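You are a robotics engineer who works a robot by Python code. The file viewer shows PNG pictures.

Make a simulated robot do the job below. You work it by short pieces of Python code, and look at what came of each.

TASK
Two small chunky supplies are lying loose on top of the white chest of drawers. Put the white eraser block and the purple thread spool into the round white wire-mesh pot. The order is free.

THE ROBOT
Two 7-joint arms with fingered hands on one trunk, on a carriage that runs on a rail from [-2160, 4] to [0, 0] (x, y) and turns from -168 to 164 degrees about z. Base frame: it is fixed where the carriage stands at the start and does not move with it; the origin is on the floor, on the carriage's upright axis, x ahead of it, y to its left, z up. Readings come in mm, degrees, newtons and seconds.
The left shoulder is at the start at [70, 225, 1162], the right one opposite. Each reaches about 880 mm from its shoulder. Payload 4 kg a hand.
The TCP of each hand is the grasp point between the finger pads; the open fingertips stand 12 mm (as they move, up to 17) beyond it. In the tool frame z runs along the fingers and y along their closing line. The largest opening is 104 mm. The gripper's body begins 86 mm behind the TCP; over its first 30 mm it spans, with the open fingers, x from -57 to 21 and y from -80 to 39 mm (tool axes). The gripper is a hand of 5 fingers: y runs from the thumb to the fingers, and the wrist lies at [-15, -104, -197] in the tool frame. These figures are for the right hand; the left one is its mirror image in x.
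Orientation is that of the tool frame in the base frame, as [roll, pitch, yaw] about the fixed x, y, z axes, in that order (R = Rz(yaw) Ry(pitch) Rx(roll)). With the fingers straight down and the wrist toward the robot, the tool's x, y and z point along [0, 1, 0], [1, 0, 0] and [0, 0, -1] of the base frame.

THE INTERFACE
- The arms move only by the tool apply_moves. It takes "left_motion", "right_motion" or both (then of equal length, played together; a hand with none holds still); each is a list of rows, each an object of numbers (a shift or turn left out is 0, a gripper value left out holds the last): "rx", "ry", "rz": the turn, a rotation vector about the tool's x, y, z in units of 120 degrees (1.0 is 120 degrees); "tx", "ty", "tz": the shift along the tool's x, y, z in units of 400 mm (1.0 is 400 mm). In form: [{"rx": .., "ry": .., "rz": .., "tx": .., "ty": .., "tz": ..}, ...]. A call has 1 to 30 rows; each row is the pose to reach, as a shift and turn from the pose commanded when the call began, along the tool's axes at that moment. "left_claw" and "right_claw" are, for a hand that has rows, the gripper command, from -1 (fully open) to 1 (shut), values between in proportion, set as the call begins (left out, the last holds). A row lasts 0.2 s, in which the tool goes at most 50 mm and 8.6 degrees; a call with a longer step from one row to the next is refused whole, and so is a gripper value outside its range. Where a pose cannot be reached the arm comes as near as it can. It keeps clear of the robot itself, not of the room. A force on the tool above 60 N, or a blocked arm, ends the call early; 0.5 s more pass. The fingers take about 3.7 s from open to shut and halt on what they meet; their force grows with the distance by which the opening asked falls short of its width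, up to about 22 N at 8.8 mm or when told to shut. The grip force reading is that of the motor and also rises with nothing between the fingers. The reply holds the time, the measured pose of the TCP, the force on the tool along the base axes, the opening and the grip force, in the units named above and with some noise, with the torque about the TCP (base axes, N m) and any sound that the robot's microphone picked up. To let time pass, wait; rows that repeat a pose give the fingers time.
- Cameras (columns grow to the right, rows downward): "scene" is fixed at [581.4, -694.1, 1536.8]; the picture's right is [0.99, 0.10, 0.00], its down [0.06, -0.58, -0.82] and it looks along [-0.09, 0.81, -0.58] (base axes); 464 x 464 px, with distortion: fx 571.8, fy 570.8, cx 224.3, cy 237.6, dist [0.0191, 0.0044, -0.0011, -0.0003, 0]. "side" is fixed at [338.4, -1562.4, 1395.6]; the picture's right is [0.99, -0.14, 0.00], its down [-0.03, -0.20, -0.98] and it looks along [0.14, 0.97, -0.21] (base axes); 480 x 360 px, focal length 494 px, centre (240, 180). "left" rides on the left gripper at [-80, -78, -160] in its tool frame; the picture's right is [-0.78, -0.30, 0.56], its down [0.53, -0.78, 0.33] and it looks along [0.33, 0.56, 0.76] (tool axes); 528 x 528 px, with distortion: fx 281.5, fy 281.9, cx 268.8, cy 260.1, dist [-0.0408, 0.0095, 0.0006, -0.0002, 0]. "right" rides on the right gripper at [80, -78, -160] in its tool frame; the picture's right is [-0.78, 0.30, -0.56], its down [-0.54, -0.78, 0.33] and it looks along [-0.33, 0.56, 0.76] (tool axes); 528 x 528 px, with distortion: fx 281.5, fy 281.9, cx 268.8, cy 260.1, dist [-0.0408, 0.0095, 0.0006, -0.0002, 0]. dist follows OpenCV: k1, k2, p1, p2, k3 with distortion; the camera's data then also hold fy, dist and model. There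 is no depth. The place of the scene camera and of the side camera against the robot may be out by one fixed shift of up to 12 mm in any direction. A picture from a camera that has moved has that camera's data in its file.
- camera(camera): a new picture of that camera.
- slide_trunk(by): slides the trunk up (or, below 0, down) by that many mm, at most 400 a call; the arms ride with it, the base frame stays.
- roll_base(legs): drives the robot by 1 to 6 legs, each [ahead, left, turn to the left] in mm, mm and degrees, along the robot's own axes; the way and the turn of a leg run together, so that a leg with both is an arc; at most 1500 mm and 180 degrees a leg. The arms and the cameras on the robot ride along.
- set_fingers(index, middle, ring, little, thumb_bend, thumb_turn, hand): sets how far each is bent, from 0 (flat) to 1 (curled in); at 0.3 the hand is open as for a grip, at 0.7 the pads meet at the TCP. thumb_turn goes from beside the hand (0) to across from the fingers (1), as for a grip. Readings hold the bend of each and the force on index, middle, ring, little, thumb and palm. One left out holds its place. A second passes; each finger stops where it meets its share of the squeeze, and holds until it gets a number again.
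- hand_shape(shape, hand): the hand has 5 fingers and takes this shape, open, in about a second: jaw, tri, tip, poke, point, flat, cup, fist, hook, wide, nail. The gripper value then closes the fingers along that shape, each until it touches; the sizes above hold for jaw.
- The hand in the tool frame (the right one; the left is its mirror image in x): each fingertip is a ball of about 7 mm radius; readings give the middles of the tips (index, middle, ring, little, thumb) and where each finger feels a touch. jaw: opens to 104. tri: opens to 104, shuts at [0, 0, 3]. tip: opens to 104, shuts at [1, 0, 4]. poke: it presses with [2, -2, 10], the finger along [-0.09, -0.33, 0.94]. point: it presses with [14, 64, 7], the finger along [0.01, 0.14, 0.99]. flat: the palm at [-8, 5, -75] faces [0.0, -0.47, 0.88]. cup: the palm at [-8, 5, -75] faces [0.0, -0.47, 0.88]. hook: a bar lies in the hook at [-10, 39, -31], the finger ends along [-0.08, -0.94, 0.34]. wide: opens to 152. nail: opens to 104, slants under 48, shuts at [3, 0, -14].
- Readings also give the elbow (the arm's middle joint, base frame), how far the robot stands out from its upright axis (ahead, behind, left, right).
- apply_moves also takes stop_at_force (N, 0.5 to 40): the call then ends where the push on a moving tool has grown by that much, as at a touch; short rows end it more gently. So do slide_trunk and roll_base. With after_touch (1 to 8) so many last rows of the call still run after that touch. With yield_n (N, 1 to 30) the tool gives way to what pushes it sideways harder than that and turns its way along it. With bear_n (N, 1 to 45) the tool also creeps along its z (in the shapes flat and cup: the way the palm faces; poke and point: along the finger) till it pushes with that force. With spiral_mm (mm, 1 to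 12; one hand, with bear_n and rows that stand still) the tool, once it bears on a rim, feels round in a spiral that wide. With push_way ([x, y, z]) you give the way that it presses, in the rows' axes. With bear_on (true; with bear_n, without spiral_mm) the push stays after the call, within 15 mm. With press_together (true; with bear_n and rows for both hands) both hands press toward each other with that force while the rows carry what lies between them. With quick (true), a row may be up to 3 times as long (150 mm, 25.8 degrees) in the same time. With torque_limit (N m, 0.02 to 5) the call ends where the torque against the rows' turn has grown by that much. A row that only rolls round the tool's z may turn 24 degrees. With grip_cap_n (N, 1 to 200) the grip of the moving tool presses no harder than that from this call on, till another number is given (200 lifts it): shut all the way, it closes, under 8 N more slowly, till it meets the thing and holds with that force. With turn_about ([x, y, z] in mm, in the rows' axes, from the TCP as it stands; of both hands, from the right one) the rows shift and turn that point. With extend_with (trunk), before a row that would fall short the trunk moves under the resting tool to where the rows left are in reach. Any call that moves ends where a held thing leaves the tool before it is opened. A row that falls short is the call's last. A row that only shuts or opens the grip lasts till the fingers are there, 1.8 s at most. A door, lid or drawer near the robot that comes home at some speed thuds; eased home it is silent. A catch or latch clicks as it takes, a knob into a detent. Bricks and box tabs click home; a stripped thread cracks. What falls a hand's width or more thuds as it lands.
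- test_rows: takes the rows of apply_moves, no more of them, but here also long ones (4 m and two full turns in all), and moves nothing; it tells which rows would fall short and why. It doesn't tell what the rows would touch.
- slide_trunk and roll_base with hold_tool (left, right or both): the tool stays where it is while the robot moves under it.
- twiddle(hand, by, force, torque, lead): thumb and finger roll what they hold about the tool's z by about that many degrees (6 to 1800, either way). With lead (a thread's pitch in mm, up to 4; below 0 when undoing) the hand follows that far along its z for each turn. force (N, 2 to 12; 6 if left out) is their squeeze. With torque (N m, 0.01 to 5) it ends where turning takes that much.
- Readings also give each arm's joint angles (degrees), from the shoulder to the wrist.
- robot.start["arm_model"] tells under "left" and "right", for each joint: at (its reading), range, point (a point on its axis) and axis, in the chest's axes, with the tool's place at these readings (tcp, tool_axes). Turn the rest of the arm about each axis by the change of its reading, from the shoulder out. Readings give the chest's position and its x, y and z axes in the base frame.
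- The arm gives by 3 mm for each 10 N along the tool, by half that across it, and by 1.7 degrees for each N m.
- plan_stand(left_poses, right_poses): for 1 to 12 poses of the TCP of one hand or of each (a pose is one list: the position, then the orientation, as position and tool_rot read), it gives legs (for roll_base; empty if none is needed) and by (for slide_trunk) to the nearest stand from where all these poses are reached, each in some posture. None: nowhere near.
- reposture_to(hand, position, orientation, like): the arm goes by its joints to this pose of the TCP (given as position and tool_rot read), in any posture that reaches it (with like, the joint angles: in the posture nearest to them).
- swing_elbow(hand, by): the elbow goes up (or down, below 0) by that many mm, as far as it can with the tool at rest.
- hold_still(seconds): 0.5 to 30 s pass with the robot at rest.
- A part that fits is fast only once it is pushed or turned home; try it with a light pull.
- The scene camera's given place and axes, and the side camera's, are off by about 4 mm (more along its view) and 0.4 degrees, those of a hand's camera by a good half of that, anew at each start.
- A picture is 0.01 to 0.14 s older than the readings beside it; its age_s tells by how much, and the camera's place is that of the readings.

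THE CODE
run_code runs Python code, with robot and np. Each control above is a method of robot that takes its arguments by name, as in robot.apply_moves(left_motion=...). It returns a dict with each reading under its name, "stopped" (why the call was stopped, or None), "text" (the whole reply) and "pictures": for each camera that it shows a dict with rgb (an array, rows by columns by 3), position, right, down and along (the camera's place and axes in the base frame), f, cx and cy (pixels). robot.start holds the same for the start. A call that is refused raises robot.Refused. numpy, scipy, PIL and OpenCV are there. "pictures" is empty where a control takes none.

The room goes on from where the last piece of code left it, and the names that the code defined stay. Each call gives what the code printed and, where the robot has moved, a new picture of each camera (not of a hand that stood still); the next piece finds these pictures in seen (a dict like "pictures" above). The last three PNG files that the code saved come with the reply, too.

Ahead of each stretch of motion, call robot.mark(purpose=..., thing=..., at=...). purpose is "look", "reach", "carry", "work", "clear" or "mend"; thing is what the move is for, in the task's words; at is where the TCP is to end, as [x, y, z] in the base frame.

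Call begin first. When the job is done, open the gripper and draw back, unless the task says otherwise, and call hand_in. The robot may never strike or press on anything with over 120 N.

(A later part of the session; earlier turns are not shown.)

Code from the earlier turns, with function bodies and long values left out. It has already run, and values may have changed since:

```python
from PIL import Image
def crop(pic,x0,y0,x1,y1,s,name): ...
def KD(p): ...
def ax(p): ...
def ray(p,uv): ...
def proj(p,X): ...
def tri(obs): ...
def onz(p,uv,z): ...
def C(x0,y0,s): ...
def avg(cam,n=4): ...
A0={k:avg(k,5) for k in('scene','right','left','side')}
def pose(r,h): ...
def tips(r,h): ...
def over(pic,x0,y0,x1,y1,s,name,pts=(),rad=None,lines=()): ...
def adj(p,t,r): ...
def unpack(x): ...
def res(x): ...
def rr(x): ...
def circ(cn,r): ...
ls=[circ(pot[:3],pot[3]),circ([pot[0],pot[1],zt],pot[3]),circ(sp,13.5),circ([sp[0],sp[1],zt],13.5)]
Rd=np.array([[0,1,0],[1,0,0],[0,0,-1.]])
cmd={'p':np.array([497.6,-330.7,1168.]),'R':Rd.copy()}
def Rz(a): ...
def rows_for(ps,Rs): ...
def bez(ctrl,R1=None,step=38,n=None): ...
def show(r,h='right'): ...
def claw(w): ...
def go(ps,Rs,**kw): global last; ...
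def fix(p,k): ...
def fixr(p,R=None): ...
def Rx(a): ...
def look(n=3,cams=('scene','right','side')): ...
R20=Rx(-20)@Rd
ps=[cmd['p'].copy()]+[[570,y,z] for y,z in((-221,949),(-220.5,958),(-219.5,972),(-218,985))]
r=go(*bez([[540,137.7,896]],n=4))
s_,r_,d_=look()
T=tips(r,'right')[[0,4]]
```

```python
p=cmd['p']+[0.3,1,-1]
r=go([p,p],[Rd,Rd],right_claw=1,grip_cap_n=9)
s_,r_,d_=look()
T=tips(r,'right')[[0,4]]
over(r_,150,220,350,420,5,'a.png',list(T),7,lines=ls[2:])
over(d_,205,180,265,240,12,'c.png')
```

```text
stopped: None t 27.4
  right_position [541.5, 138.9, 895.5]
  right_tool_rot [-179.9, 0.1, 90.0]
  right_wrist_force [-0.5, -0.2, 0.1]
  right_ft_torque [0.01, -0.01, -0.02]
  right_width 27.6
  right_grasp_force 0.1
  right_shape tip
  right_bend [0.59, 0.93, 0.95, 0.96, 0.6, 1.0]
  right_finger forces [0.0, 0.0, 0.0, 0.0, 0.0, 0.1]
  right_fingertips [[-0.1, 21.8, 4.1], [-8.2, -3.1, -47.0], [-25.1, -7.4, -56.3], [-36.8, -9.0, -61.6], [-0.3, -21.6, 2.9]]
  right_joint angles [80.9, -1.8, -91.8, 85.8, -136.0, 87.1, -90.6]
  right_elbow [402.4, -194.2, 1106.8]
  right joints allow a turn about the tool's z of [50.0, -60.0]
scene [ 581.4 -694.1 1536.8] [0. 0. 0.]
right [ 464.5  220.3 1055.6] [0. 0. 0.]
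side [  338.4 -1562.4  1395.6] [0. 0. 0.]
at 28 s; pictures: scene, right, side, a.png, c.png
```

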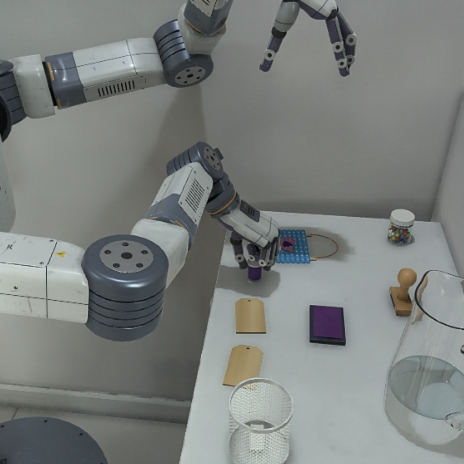

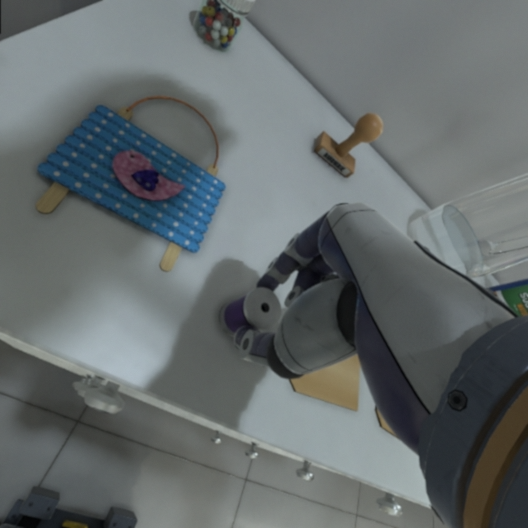

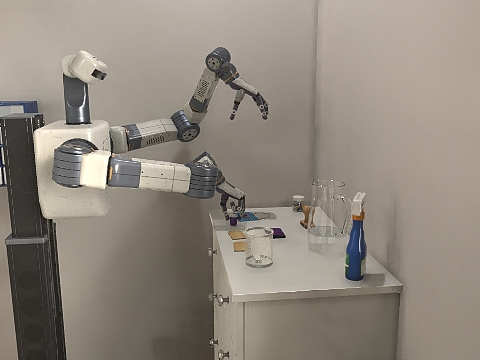

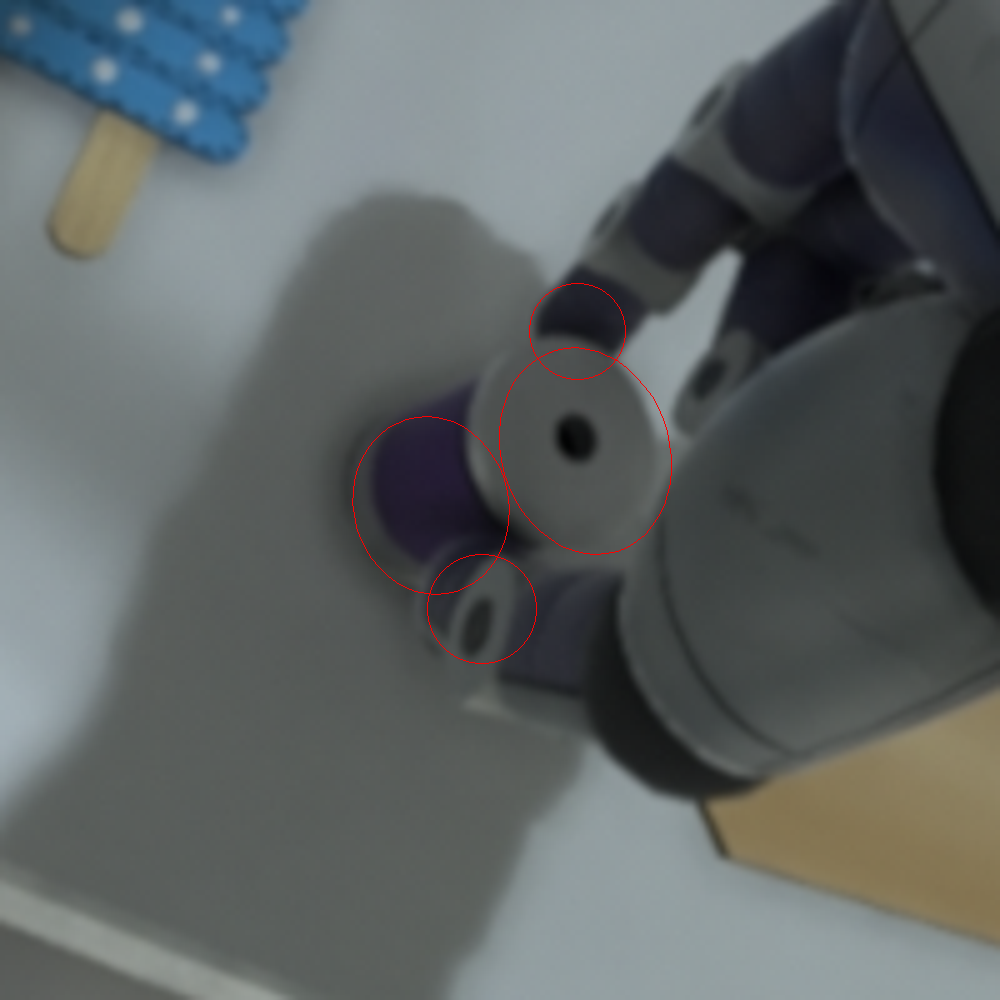

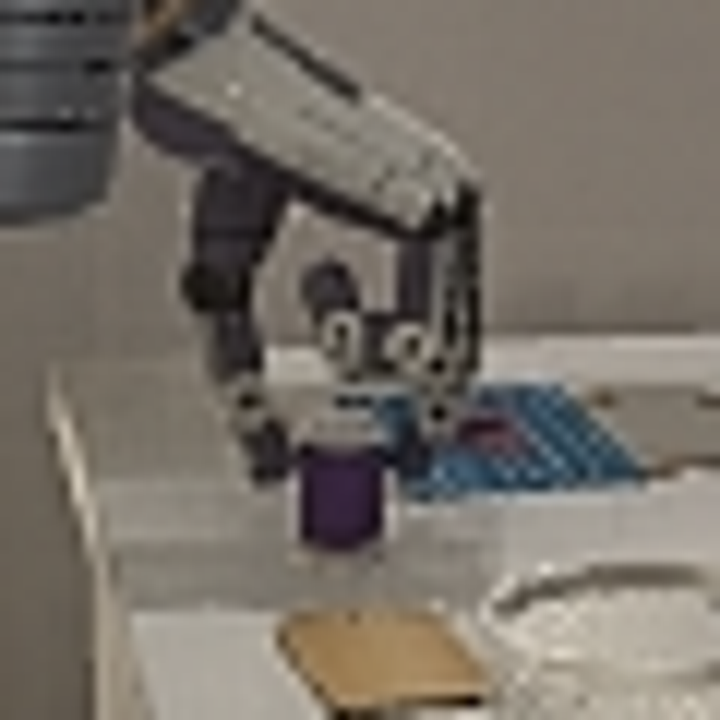

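```python
r=robot.hold_still(seconds=0.5);show(r)
over(avg('right',2),150,220,350,420,5,'a.png')
```

```text
stopped: None t 28.1
  right_position [541.5, 139.0, 895.6]
  right_tool_rot [-179.9, 0.1, 90.0]
  right_wrist_force [-0.6, 0.7, 1.0]
  right_mean force [0.16, -0.11, -0.09]
  right_ft_torque [0.0, 0.02, -0.02]
  right_width 18.9
  right_grasp_force 9.1
  right_shape tip
  right_bend [0.64, 0.94, 0.96, 0.97, 0.63, 1.0]
  right_finger forces [4.8, 0.1, 0.0, 0.0, 4.8, 0.1]
  right_fingertips [[-0.3, 15.6, 4.5], [-7.4, -3.6, -48.8], [-24.6, -6.9, -56.9], [-35.9, -7.8, -63.2], [-0.1, -16.5, 2.3]]
  right_touch [[0.6, 14.2, -3.6], None, None, None, [1.6, -12.9, -4.1]]
  right_joint angles [80.9, -1.8, -91.8, 85.8, -136.0, 87.1, -90.6]
  right_elbow [401.1, -193.1, 1107.8]
right [ 464.5  220.4 1055.6] [0. 0. 0.]
at 28 s; pictures: scene, right, side, a.png
```

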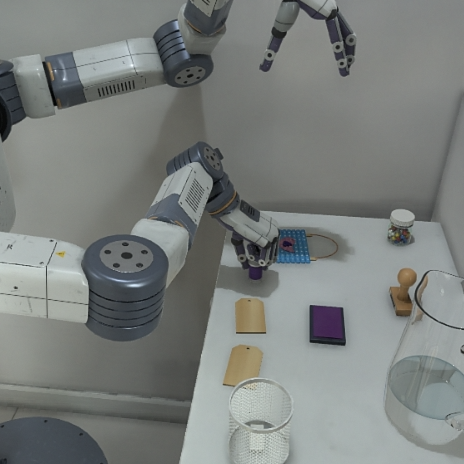

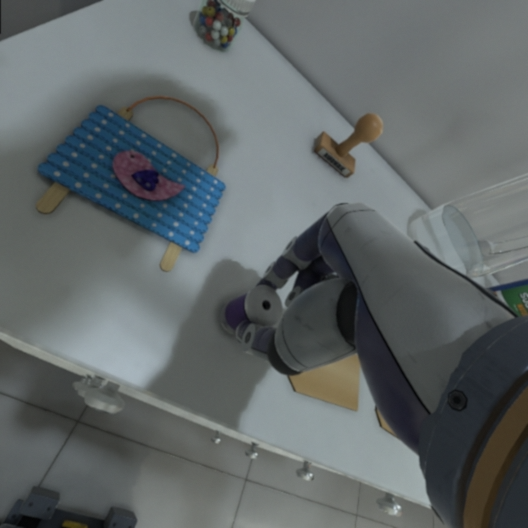

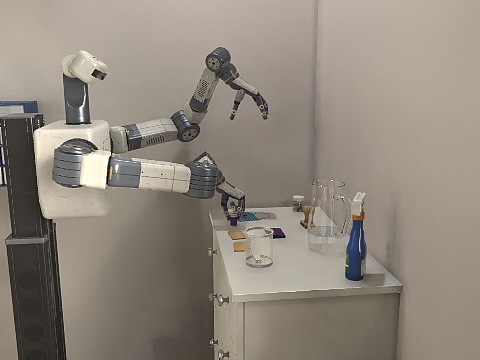

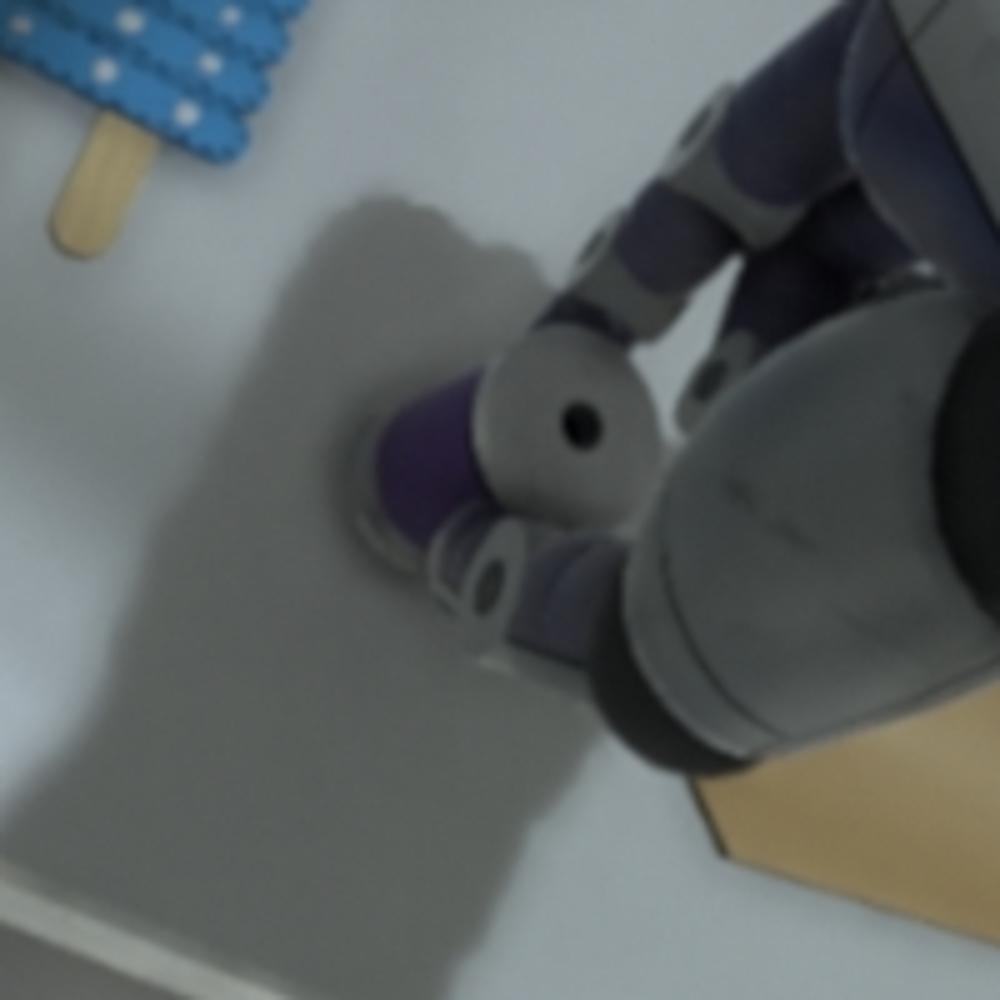

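```python
ps,Rs=bez([[540,138,1010],[555,-60,1030],[571,-219.5,1050],[571,-219.5,1003]],Rd,step=42)
print(ps.round(0))
robot.mark(purpose='carry',thing='purple thread spool',at=[572,-220,964])
r=go(ps,Rs)
s_,r_,d_=look()
T=tips(r,'right')[[0,4]]
pl=[circ([572,-219.5,958.3],39.1)]
over(r_,130,220,350,440,5,'a.png',list(T),7,lines=pl)
over(s_,200,310,320,464,6,'b.png',T,7,lines=pl)
over(d_,225,180,295,275,11,'c.png',T,7,lines=pl)
```

```text
[[ 540.  139.  900.]
 [ 540.  137.  913.]
 [ 541.  129.  933.]
 [ 542.  113.  954.]
 [ 544.   87.  974.]
 [ 547.   55.  991.]
 [ 550.   19. 1004.]
 [ 553.  -19. 1014.]
 [ 556.  -58. 1022.]
 [ 560.  -96. 1026.]
 [ 563. -132. 1029.]
 [ 566. -164. 1029.]
 [ 568. -191. 1025.]
 [ 570. -210. 1018.]
 [ 571. -219. 1008.]
 [ 571. -220. 1003.]]
stopped: None t 31.9
  right_position [571.7, -219.3, 1002.6]
  right_tool_rot [-179.9, 0.0, 90.1]
  right_wrist_force [0.4, 0.6, -0.6]
  right_ft_torque [0.01, 0.01, 0.02]
  right_width 20.0
  right_grasp_force 8.8
  right_shape tip
  right_bend [0.65, 1.0, 1.0, 1.0, 0.63, 1.0]
  right_finger forces [8.0, 0.0, 0.0, 0.0, 7.1, 0.1]
  right_fingertips [[0.7, 14.0, 2.7], [-7.9, -3.1, -57.6], [-25.4, -3.8, -64.9], [-37.3, -5.2, -70.5], [1.6, -15.4, 2.4]]
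  right_touch [[1.1, 13.3, -3.8], None, None, None, [1.7, -12.8, -6.9]]
  right_joint angles [86.3, 54.6, -78.3, 112.5, -119.9, 78.9, -121.7]
  right_elbow [282.3, -493.0, 1153.1]
  right joints allow a turn about the tool's z of [320.0, -30.0]
scene [ 581.4 -694.1 1536.8] [0. 0. 0.]
right [ 494.9 -138.4 1163.1] [0. 0. 0.]
side [  338.4 -1562.4  1395.6] [0. 0. 0.]
at 32 s; pictures: scene, right, side, a.png, b.png, c.png
```

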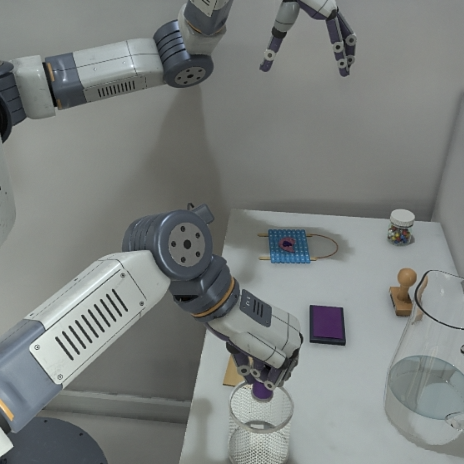

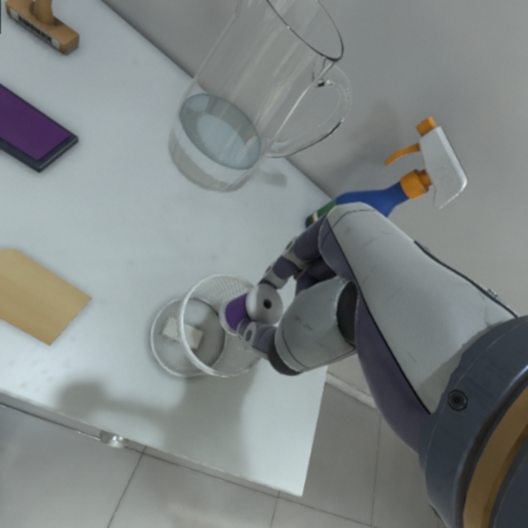

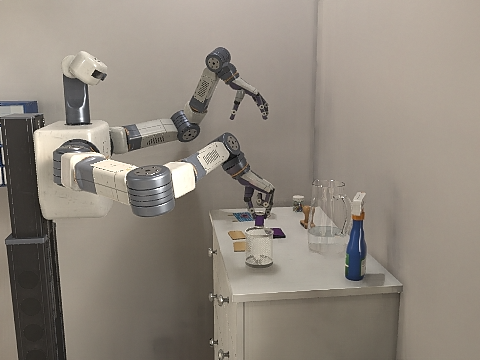

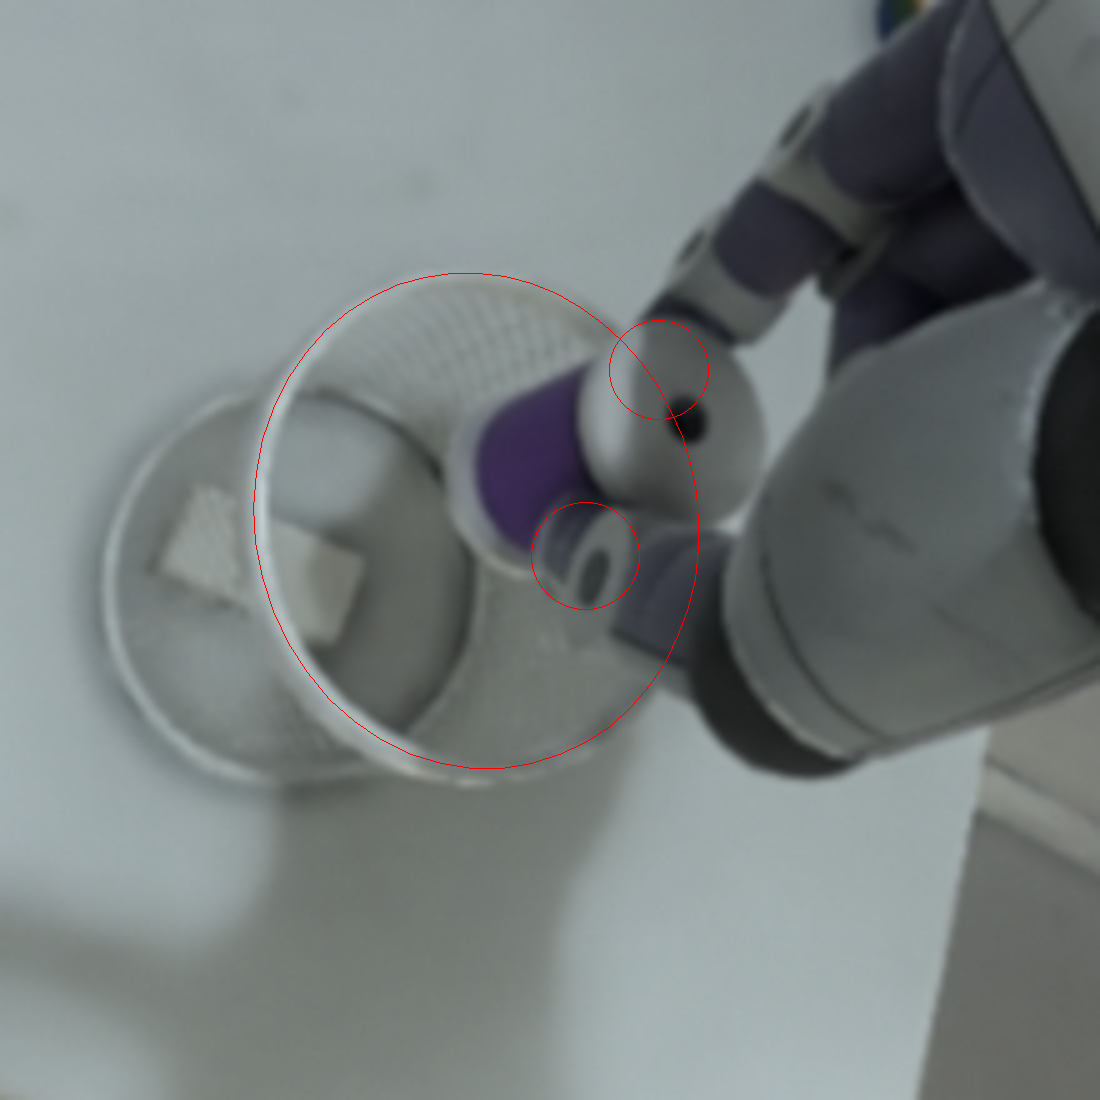

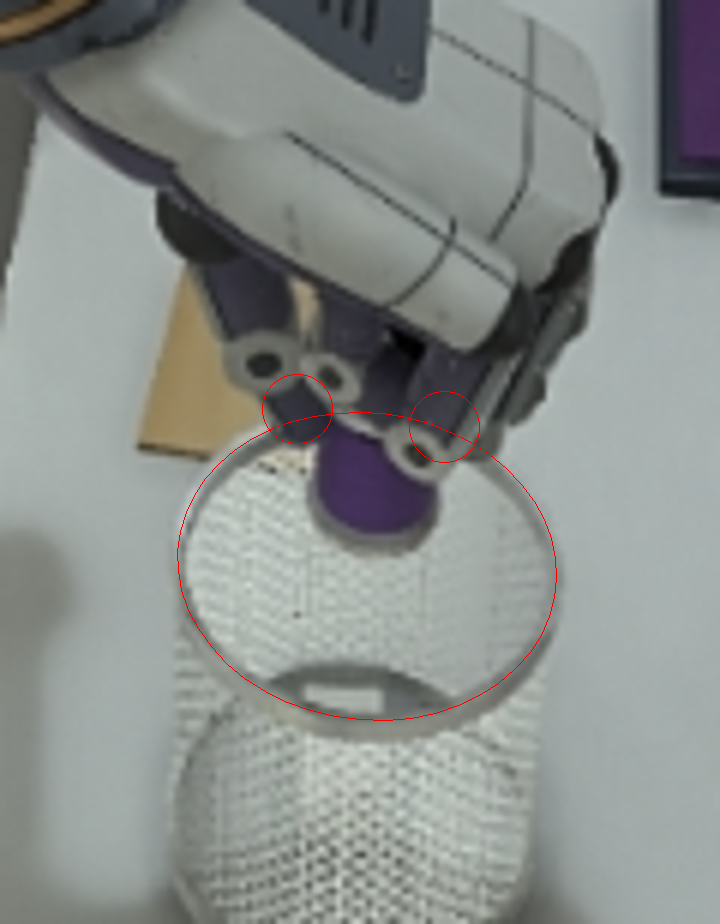

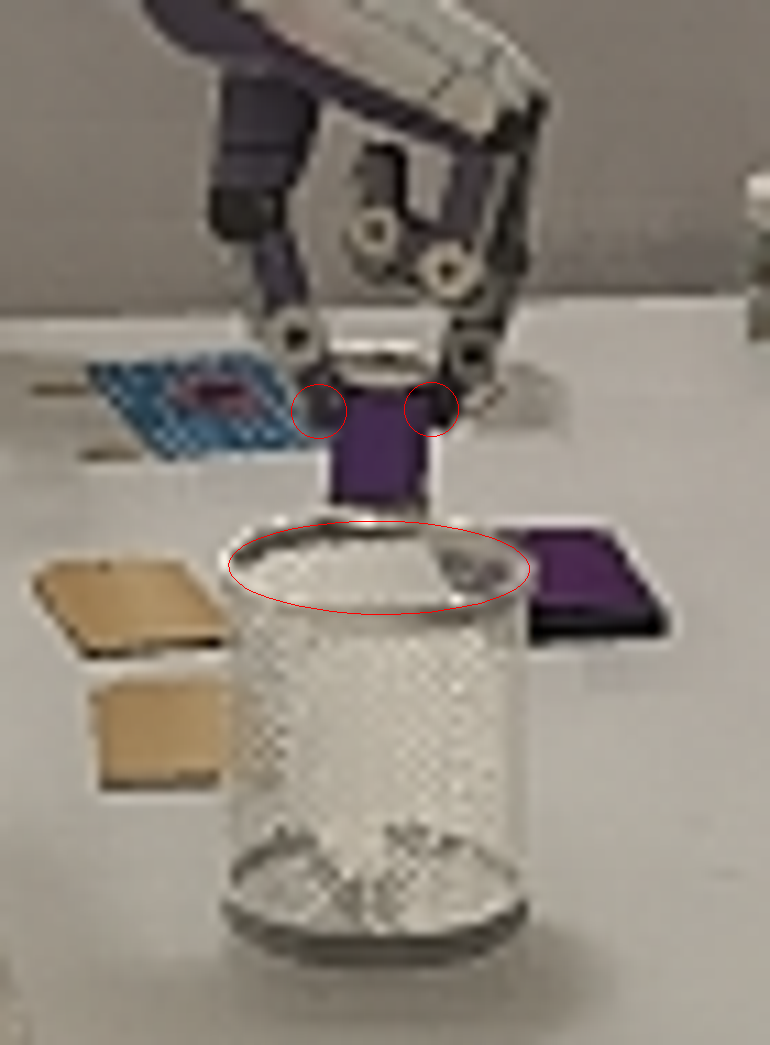

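```python
r=go(*bez([[571.3,-220,962]],n=5))
if not r['stopped'] and abs(r['right_position'][0]-572)<4 and abs(r['right_position'][1]+220)<4:
    robot.mark(purpose='clear',thing='purple thread spool',at=[571,-220,962])
    r=go([cmd['p']],[Rd],right_claw=claw(33))
    print([l for l in r['text'].split('\n') if not l.startswith(('left','right'))])
s_,r_,d_=look()
over(r_,130,220,350,440,5,'a.png')
over(d_,225,190,295,275,11,'c.png',lines=pl)
```

```text
stopped: None t 33.1
  right_position [571.9, -219.1, 961.9]
  right_tool_rot [-179.9, 0.1, 90.1]
  right_wrist_force [0.2, 0.3, 0.5]
  right_ft_torque [-0.01, -0.01, -0.03]
  right_width 19.9
  right_grasp_force 9.0
  right_shape tip
  right_bend [0.65, 1.0, 1.0, 1.0, 0.63, 1.0]
  right_finger forces [7.7, 0.2, 0.0, 0.1, 7.0, 0.0]
  right_fingertips [[0.7, 14.0, 2.7], [-7.9, -3.1, -57.6], [-25.4, -3.8, -64.9], [-37.3, -5.2, -70.5], [1.4, -14.6, 2.1]]
  right_touch [[0.4, 13.0, -4.5], None, None, None, [1.4, -12.6, -6.9]]
  right_joint angles [82.0, 54.9, -80.3, 112.9, -124.6, 75.2, -119.8]
  right_elbow [280.9, -495.3, 1134.9]
  right joints allow a turn about the tool's z of [310.0, -30.0]
stopped: None t 34.5
  right_position [571.8, -219.6, 961.9]
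  right_tool_rot [-179.9, 0.1, 90.0]
  right_wrist_force [0.8, -0.4, 1.3]
  right_mean force [-0.09, 0.16, 0.05]
  right_ft_torque [0.02, -0.02, 0.02]
  right_width 35.5
  right_grasp_force 0.0
  right_shape tip
  right_bend [0.57, 0.94, 0.97, 0.97, 0.56, 1.0]
  right_finger forces [0.0, 0.0, 0.0, 0.0, 0.0, 0.1]
  right_fingertips [[1.1, 23.3, 4.2], [-9.2, -4.6, -47.8], [-23.9, -6.9, -57.9], [-35.8, -8.4, -63.2], [1.0, -24.4, 2.0]]
  right_joint angles [82.1, 54.9, -80.3, 112.9, -124.6, 75.2, -119.7]
  right_elbow [279.1, -492.2, 1132.9]
  right joints allow a turn about the tool's z of [310.0, -30.0]
['t: 34.5', 'trunk travel left (down, up): [-657.0, 283.0]', 'robot x, y, heading: [-1.0, -3.3, -0.1]', 'stands out: [676.0, 2381.0, 441.0, 562.0]', 'chest position: [-0.1, 1.2, 1160.6]', 'chest axes: [[1.0, 0.0, 0.0], [0.0, 1.0, 0.0], [0.0, 0.0, 1.0]]']
scene [ 581.4 -694.1 1536.8] [0. 0. 0.]
right [ 493.9 -138.6 1123.3] [0. 0. 0.]
side [  338.4 -1562.4  1395.6] [0. 0. 0.]
at 34 s; pictures: scene, right, side, a.png, c.png
```

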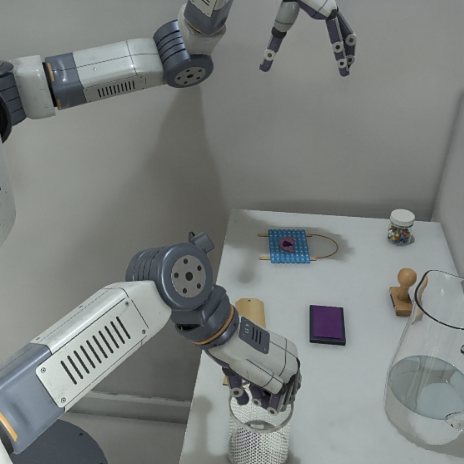

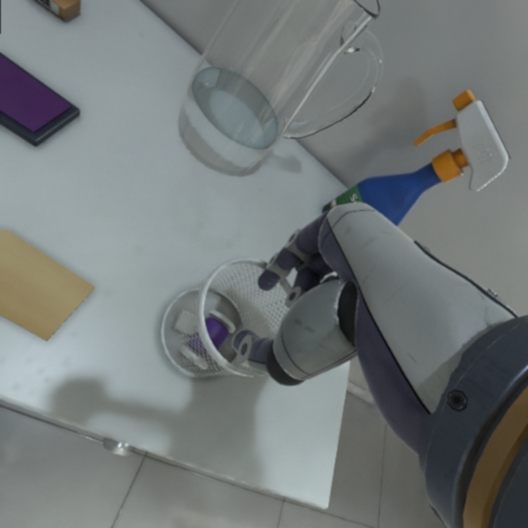

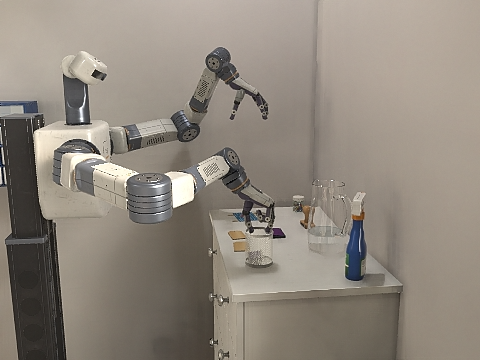

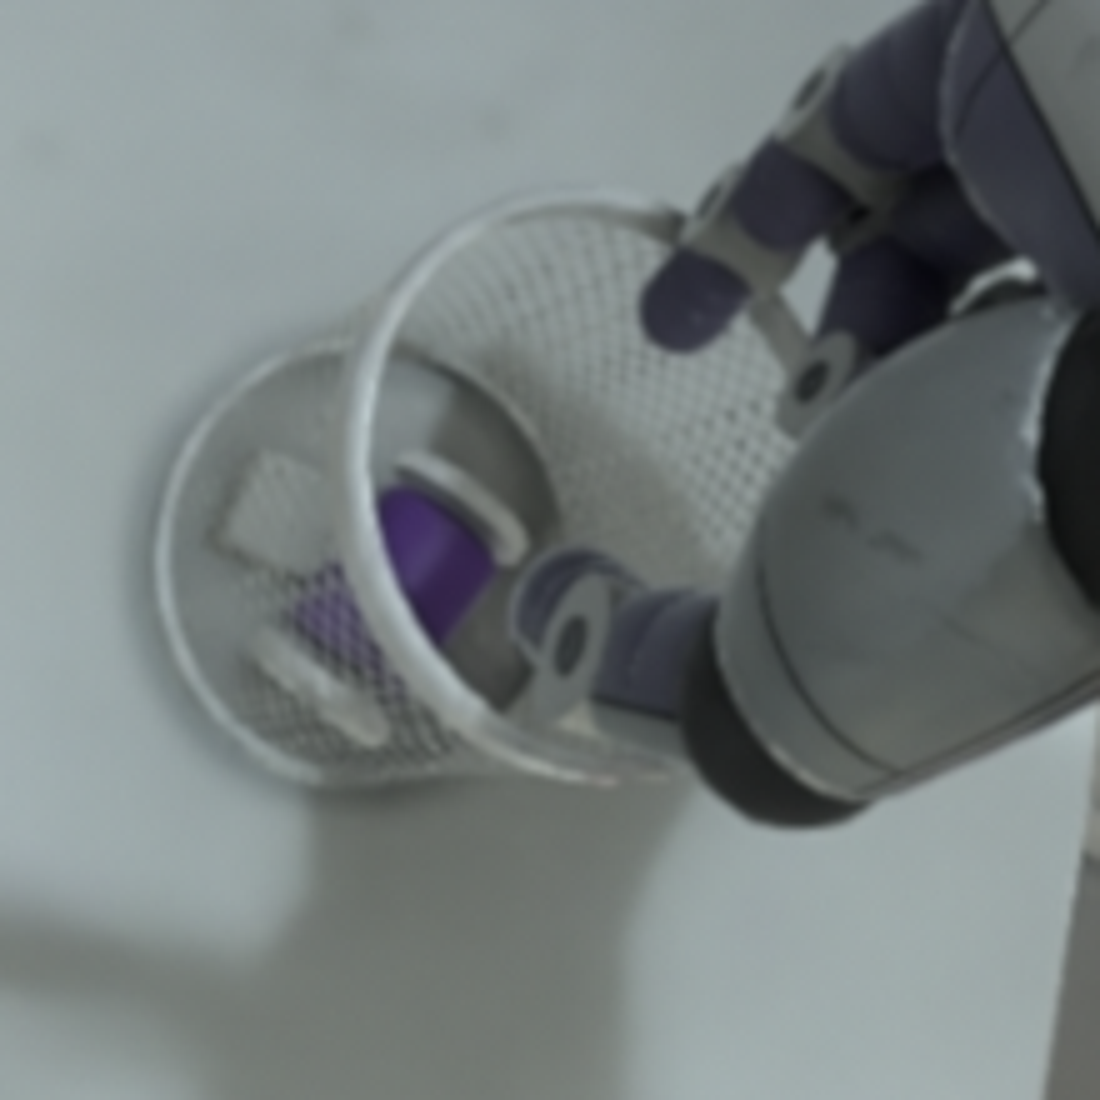

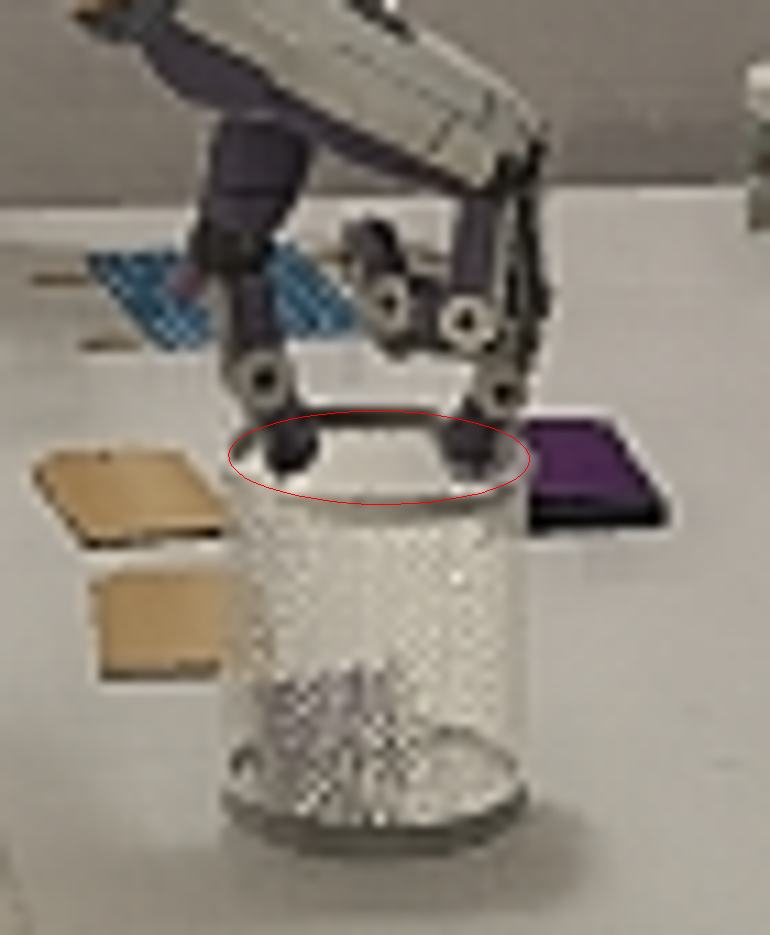

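```python
robot.mark(purpose='clear',thing='purple thread spool',at=[535,-285,1110])
r=go([[571.3,-220,970],[571.3,-220,985]],[Rd,Rd])
r=go(*bez([[571,-222,1050],[535,-285,1110]],n=9),right_claw=-1)
s_,r_,d_=look()
over(r_,70,200,250,380,5,'a.png')
Image.fromarray(np.hstack([A0['side']['rgb'][170:310,200:410],d_['rgb'][170:310,200:410]]).astype(np.uint8)).resize((1680,560),Image.BICUBIC).save('b.png')
```

```text
stopped: None t 35.3
  right_position [571.7, -219.4, 985.7]
  right_tool_rot [-180.0, 0.1, 90.0]
  right_wrist_force [-0.5, 0.3, 0.4]
  right_ft_torque [0.0, 0.0, -0.03]
  right_width 35.8
  right_grasp_force 0.0
  right_shape tip
  right_bend [0.57, 0.93, 0.95, 0.96, 0.56, 1.0]
  right_finger forces [0.0, 0.1, 0.0, 0.0, 0.0, 0.1]
  right_fingertips [[1.1, 23.3, 4.2], [-8.7, -3.6, -46.8], [-25.2, -6.8, -54.8], [-35.8, -8.7, -62.3], [-0.3, -24.4, 2.8]]
  right_joint angles [84.3, 54.8, -78.9, 112.8, -122.0, 77.4, -120.9]
  right_elbow [282.9, -492.6, 1143.7]
  right joints allow a turn about the tool's z of [310.0, -30.0]
stopped: None t 37.4
  right_position [535.5, -285.4, 1110.1]
  right_tool_rot [-180.0, 0.0, 90.0]
  right_wrist_force [-0.1, 0.3, -0.7]
  right_ft_torque [0.04, 0.01, 0.0]
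  right_width 94.9
  right_grasp_force 0.1
  right_shape tip
  right_bend [0.33, 0.93, 0.95, 0.96, 0.34, 0.98]
  right_finger forces [0.0, 0.1, 0.0, 0.0, 0.0, 0.0]
  right_fingertips [[-0.5, 53.9, 3.9], [-8.7, -3.6, -46.8], [-25.2, -6.8, -54.8], [-35.8, -8.7, -62.3], [-0.5, -60.4, 1.9]]
  right_joint angles [95.5, 63.6, -69.7, 113.1, -105.7, 87.7, -132.8]
  right_elbow [236.1, -521.6, 1184.7]
  right joints allow a turn about the tool's z of [170.0, -30.0]
scene [ 581.4 -694.1 1536.8] [0. 0. 0.]
right [ 458.4 -202.6 1270.1] [0. 0. 0.]
side [  338.4 -1562.4  1395.6] [0. 0. 0.]
at 38 s; pictures: scene, right, side, a.png, b.png
```

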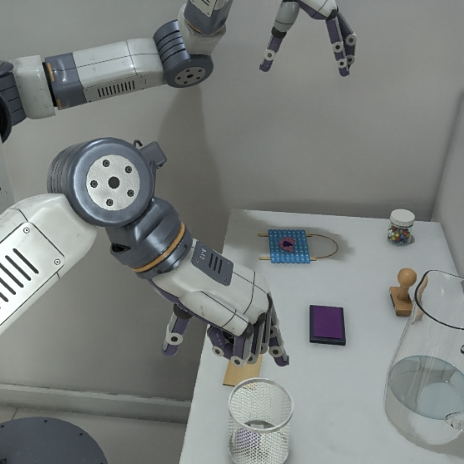

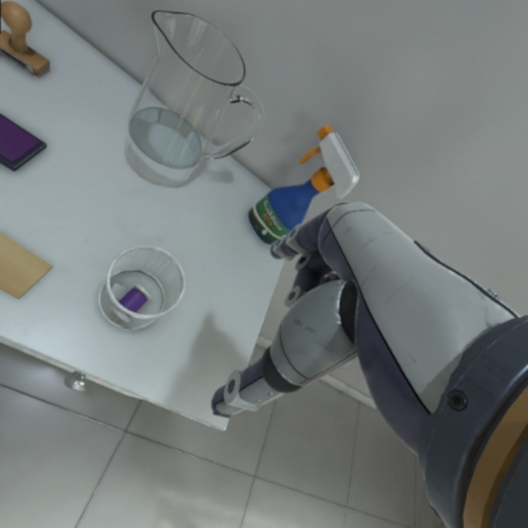

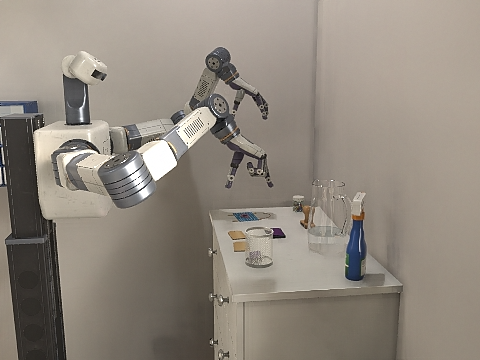

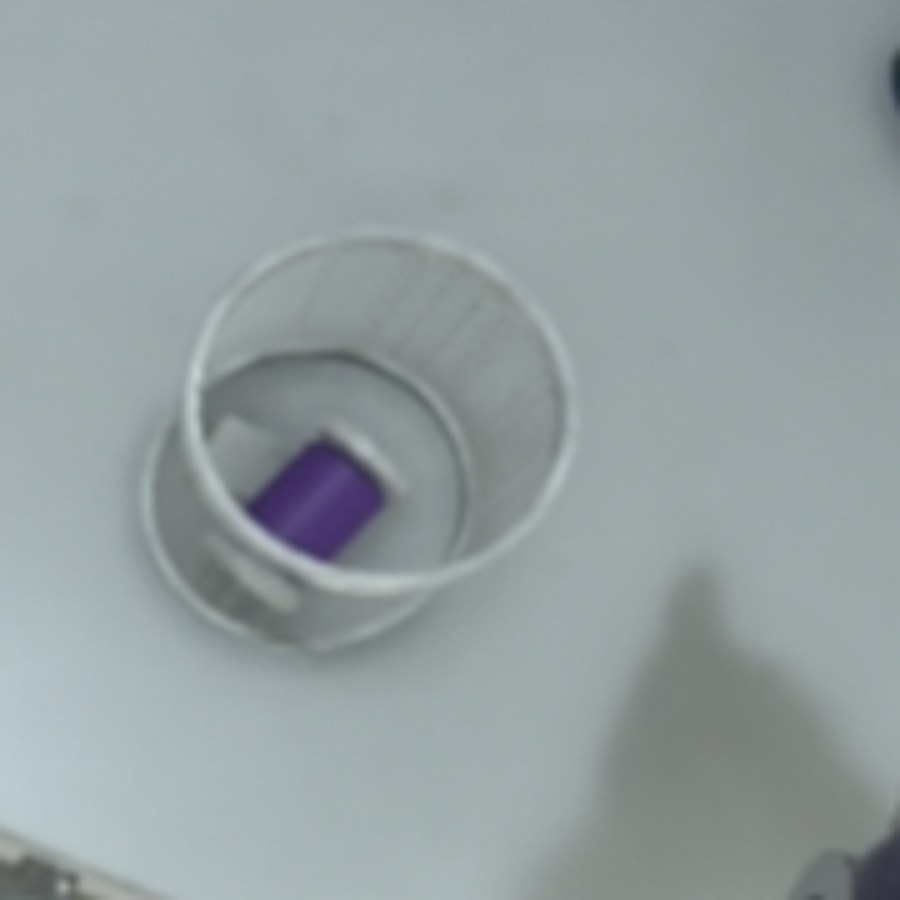

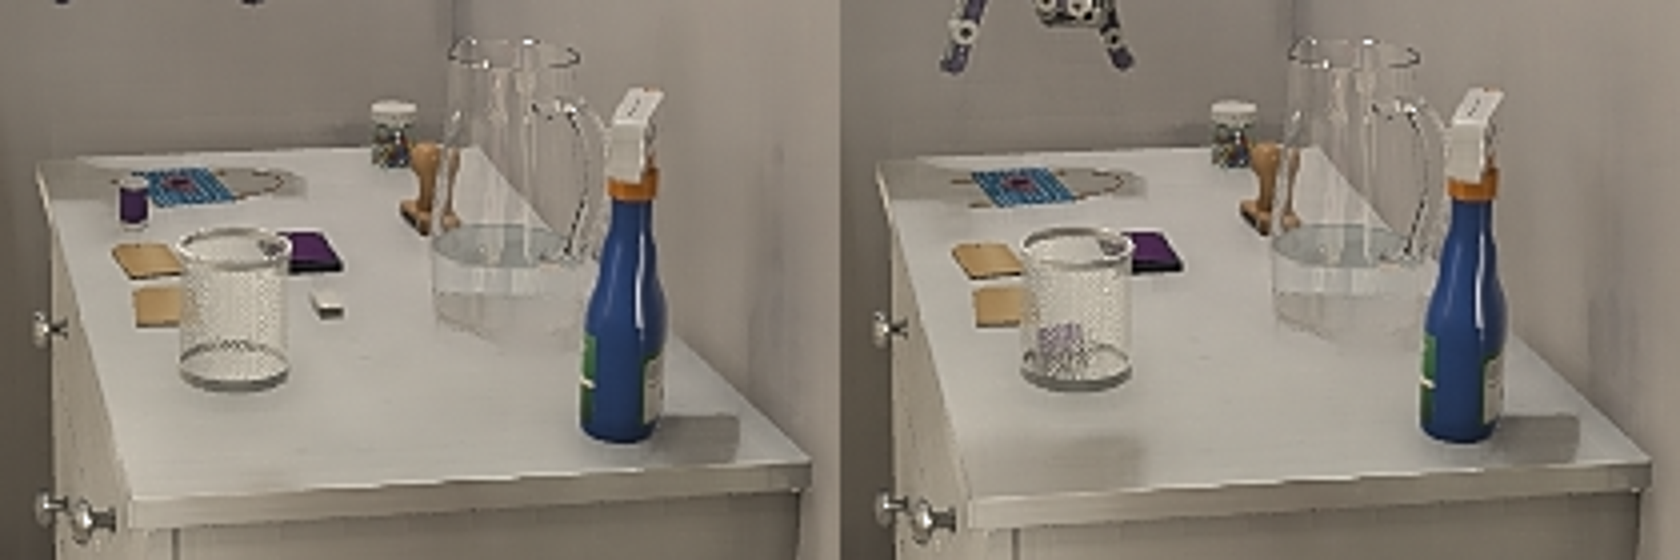

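Request:
hand_in()

```text
Handed in.
```

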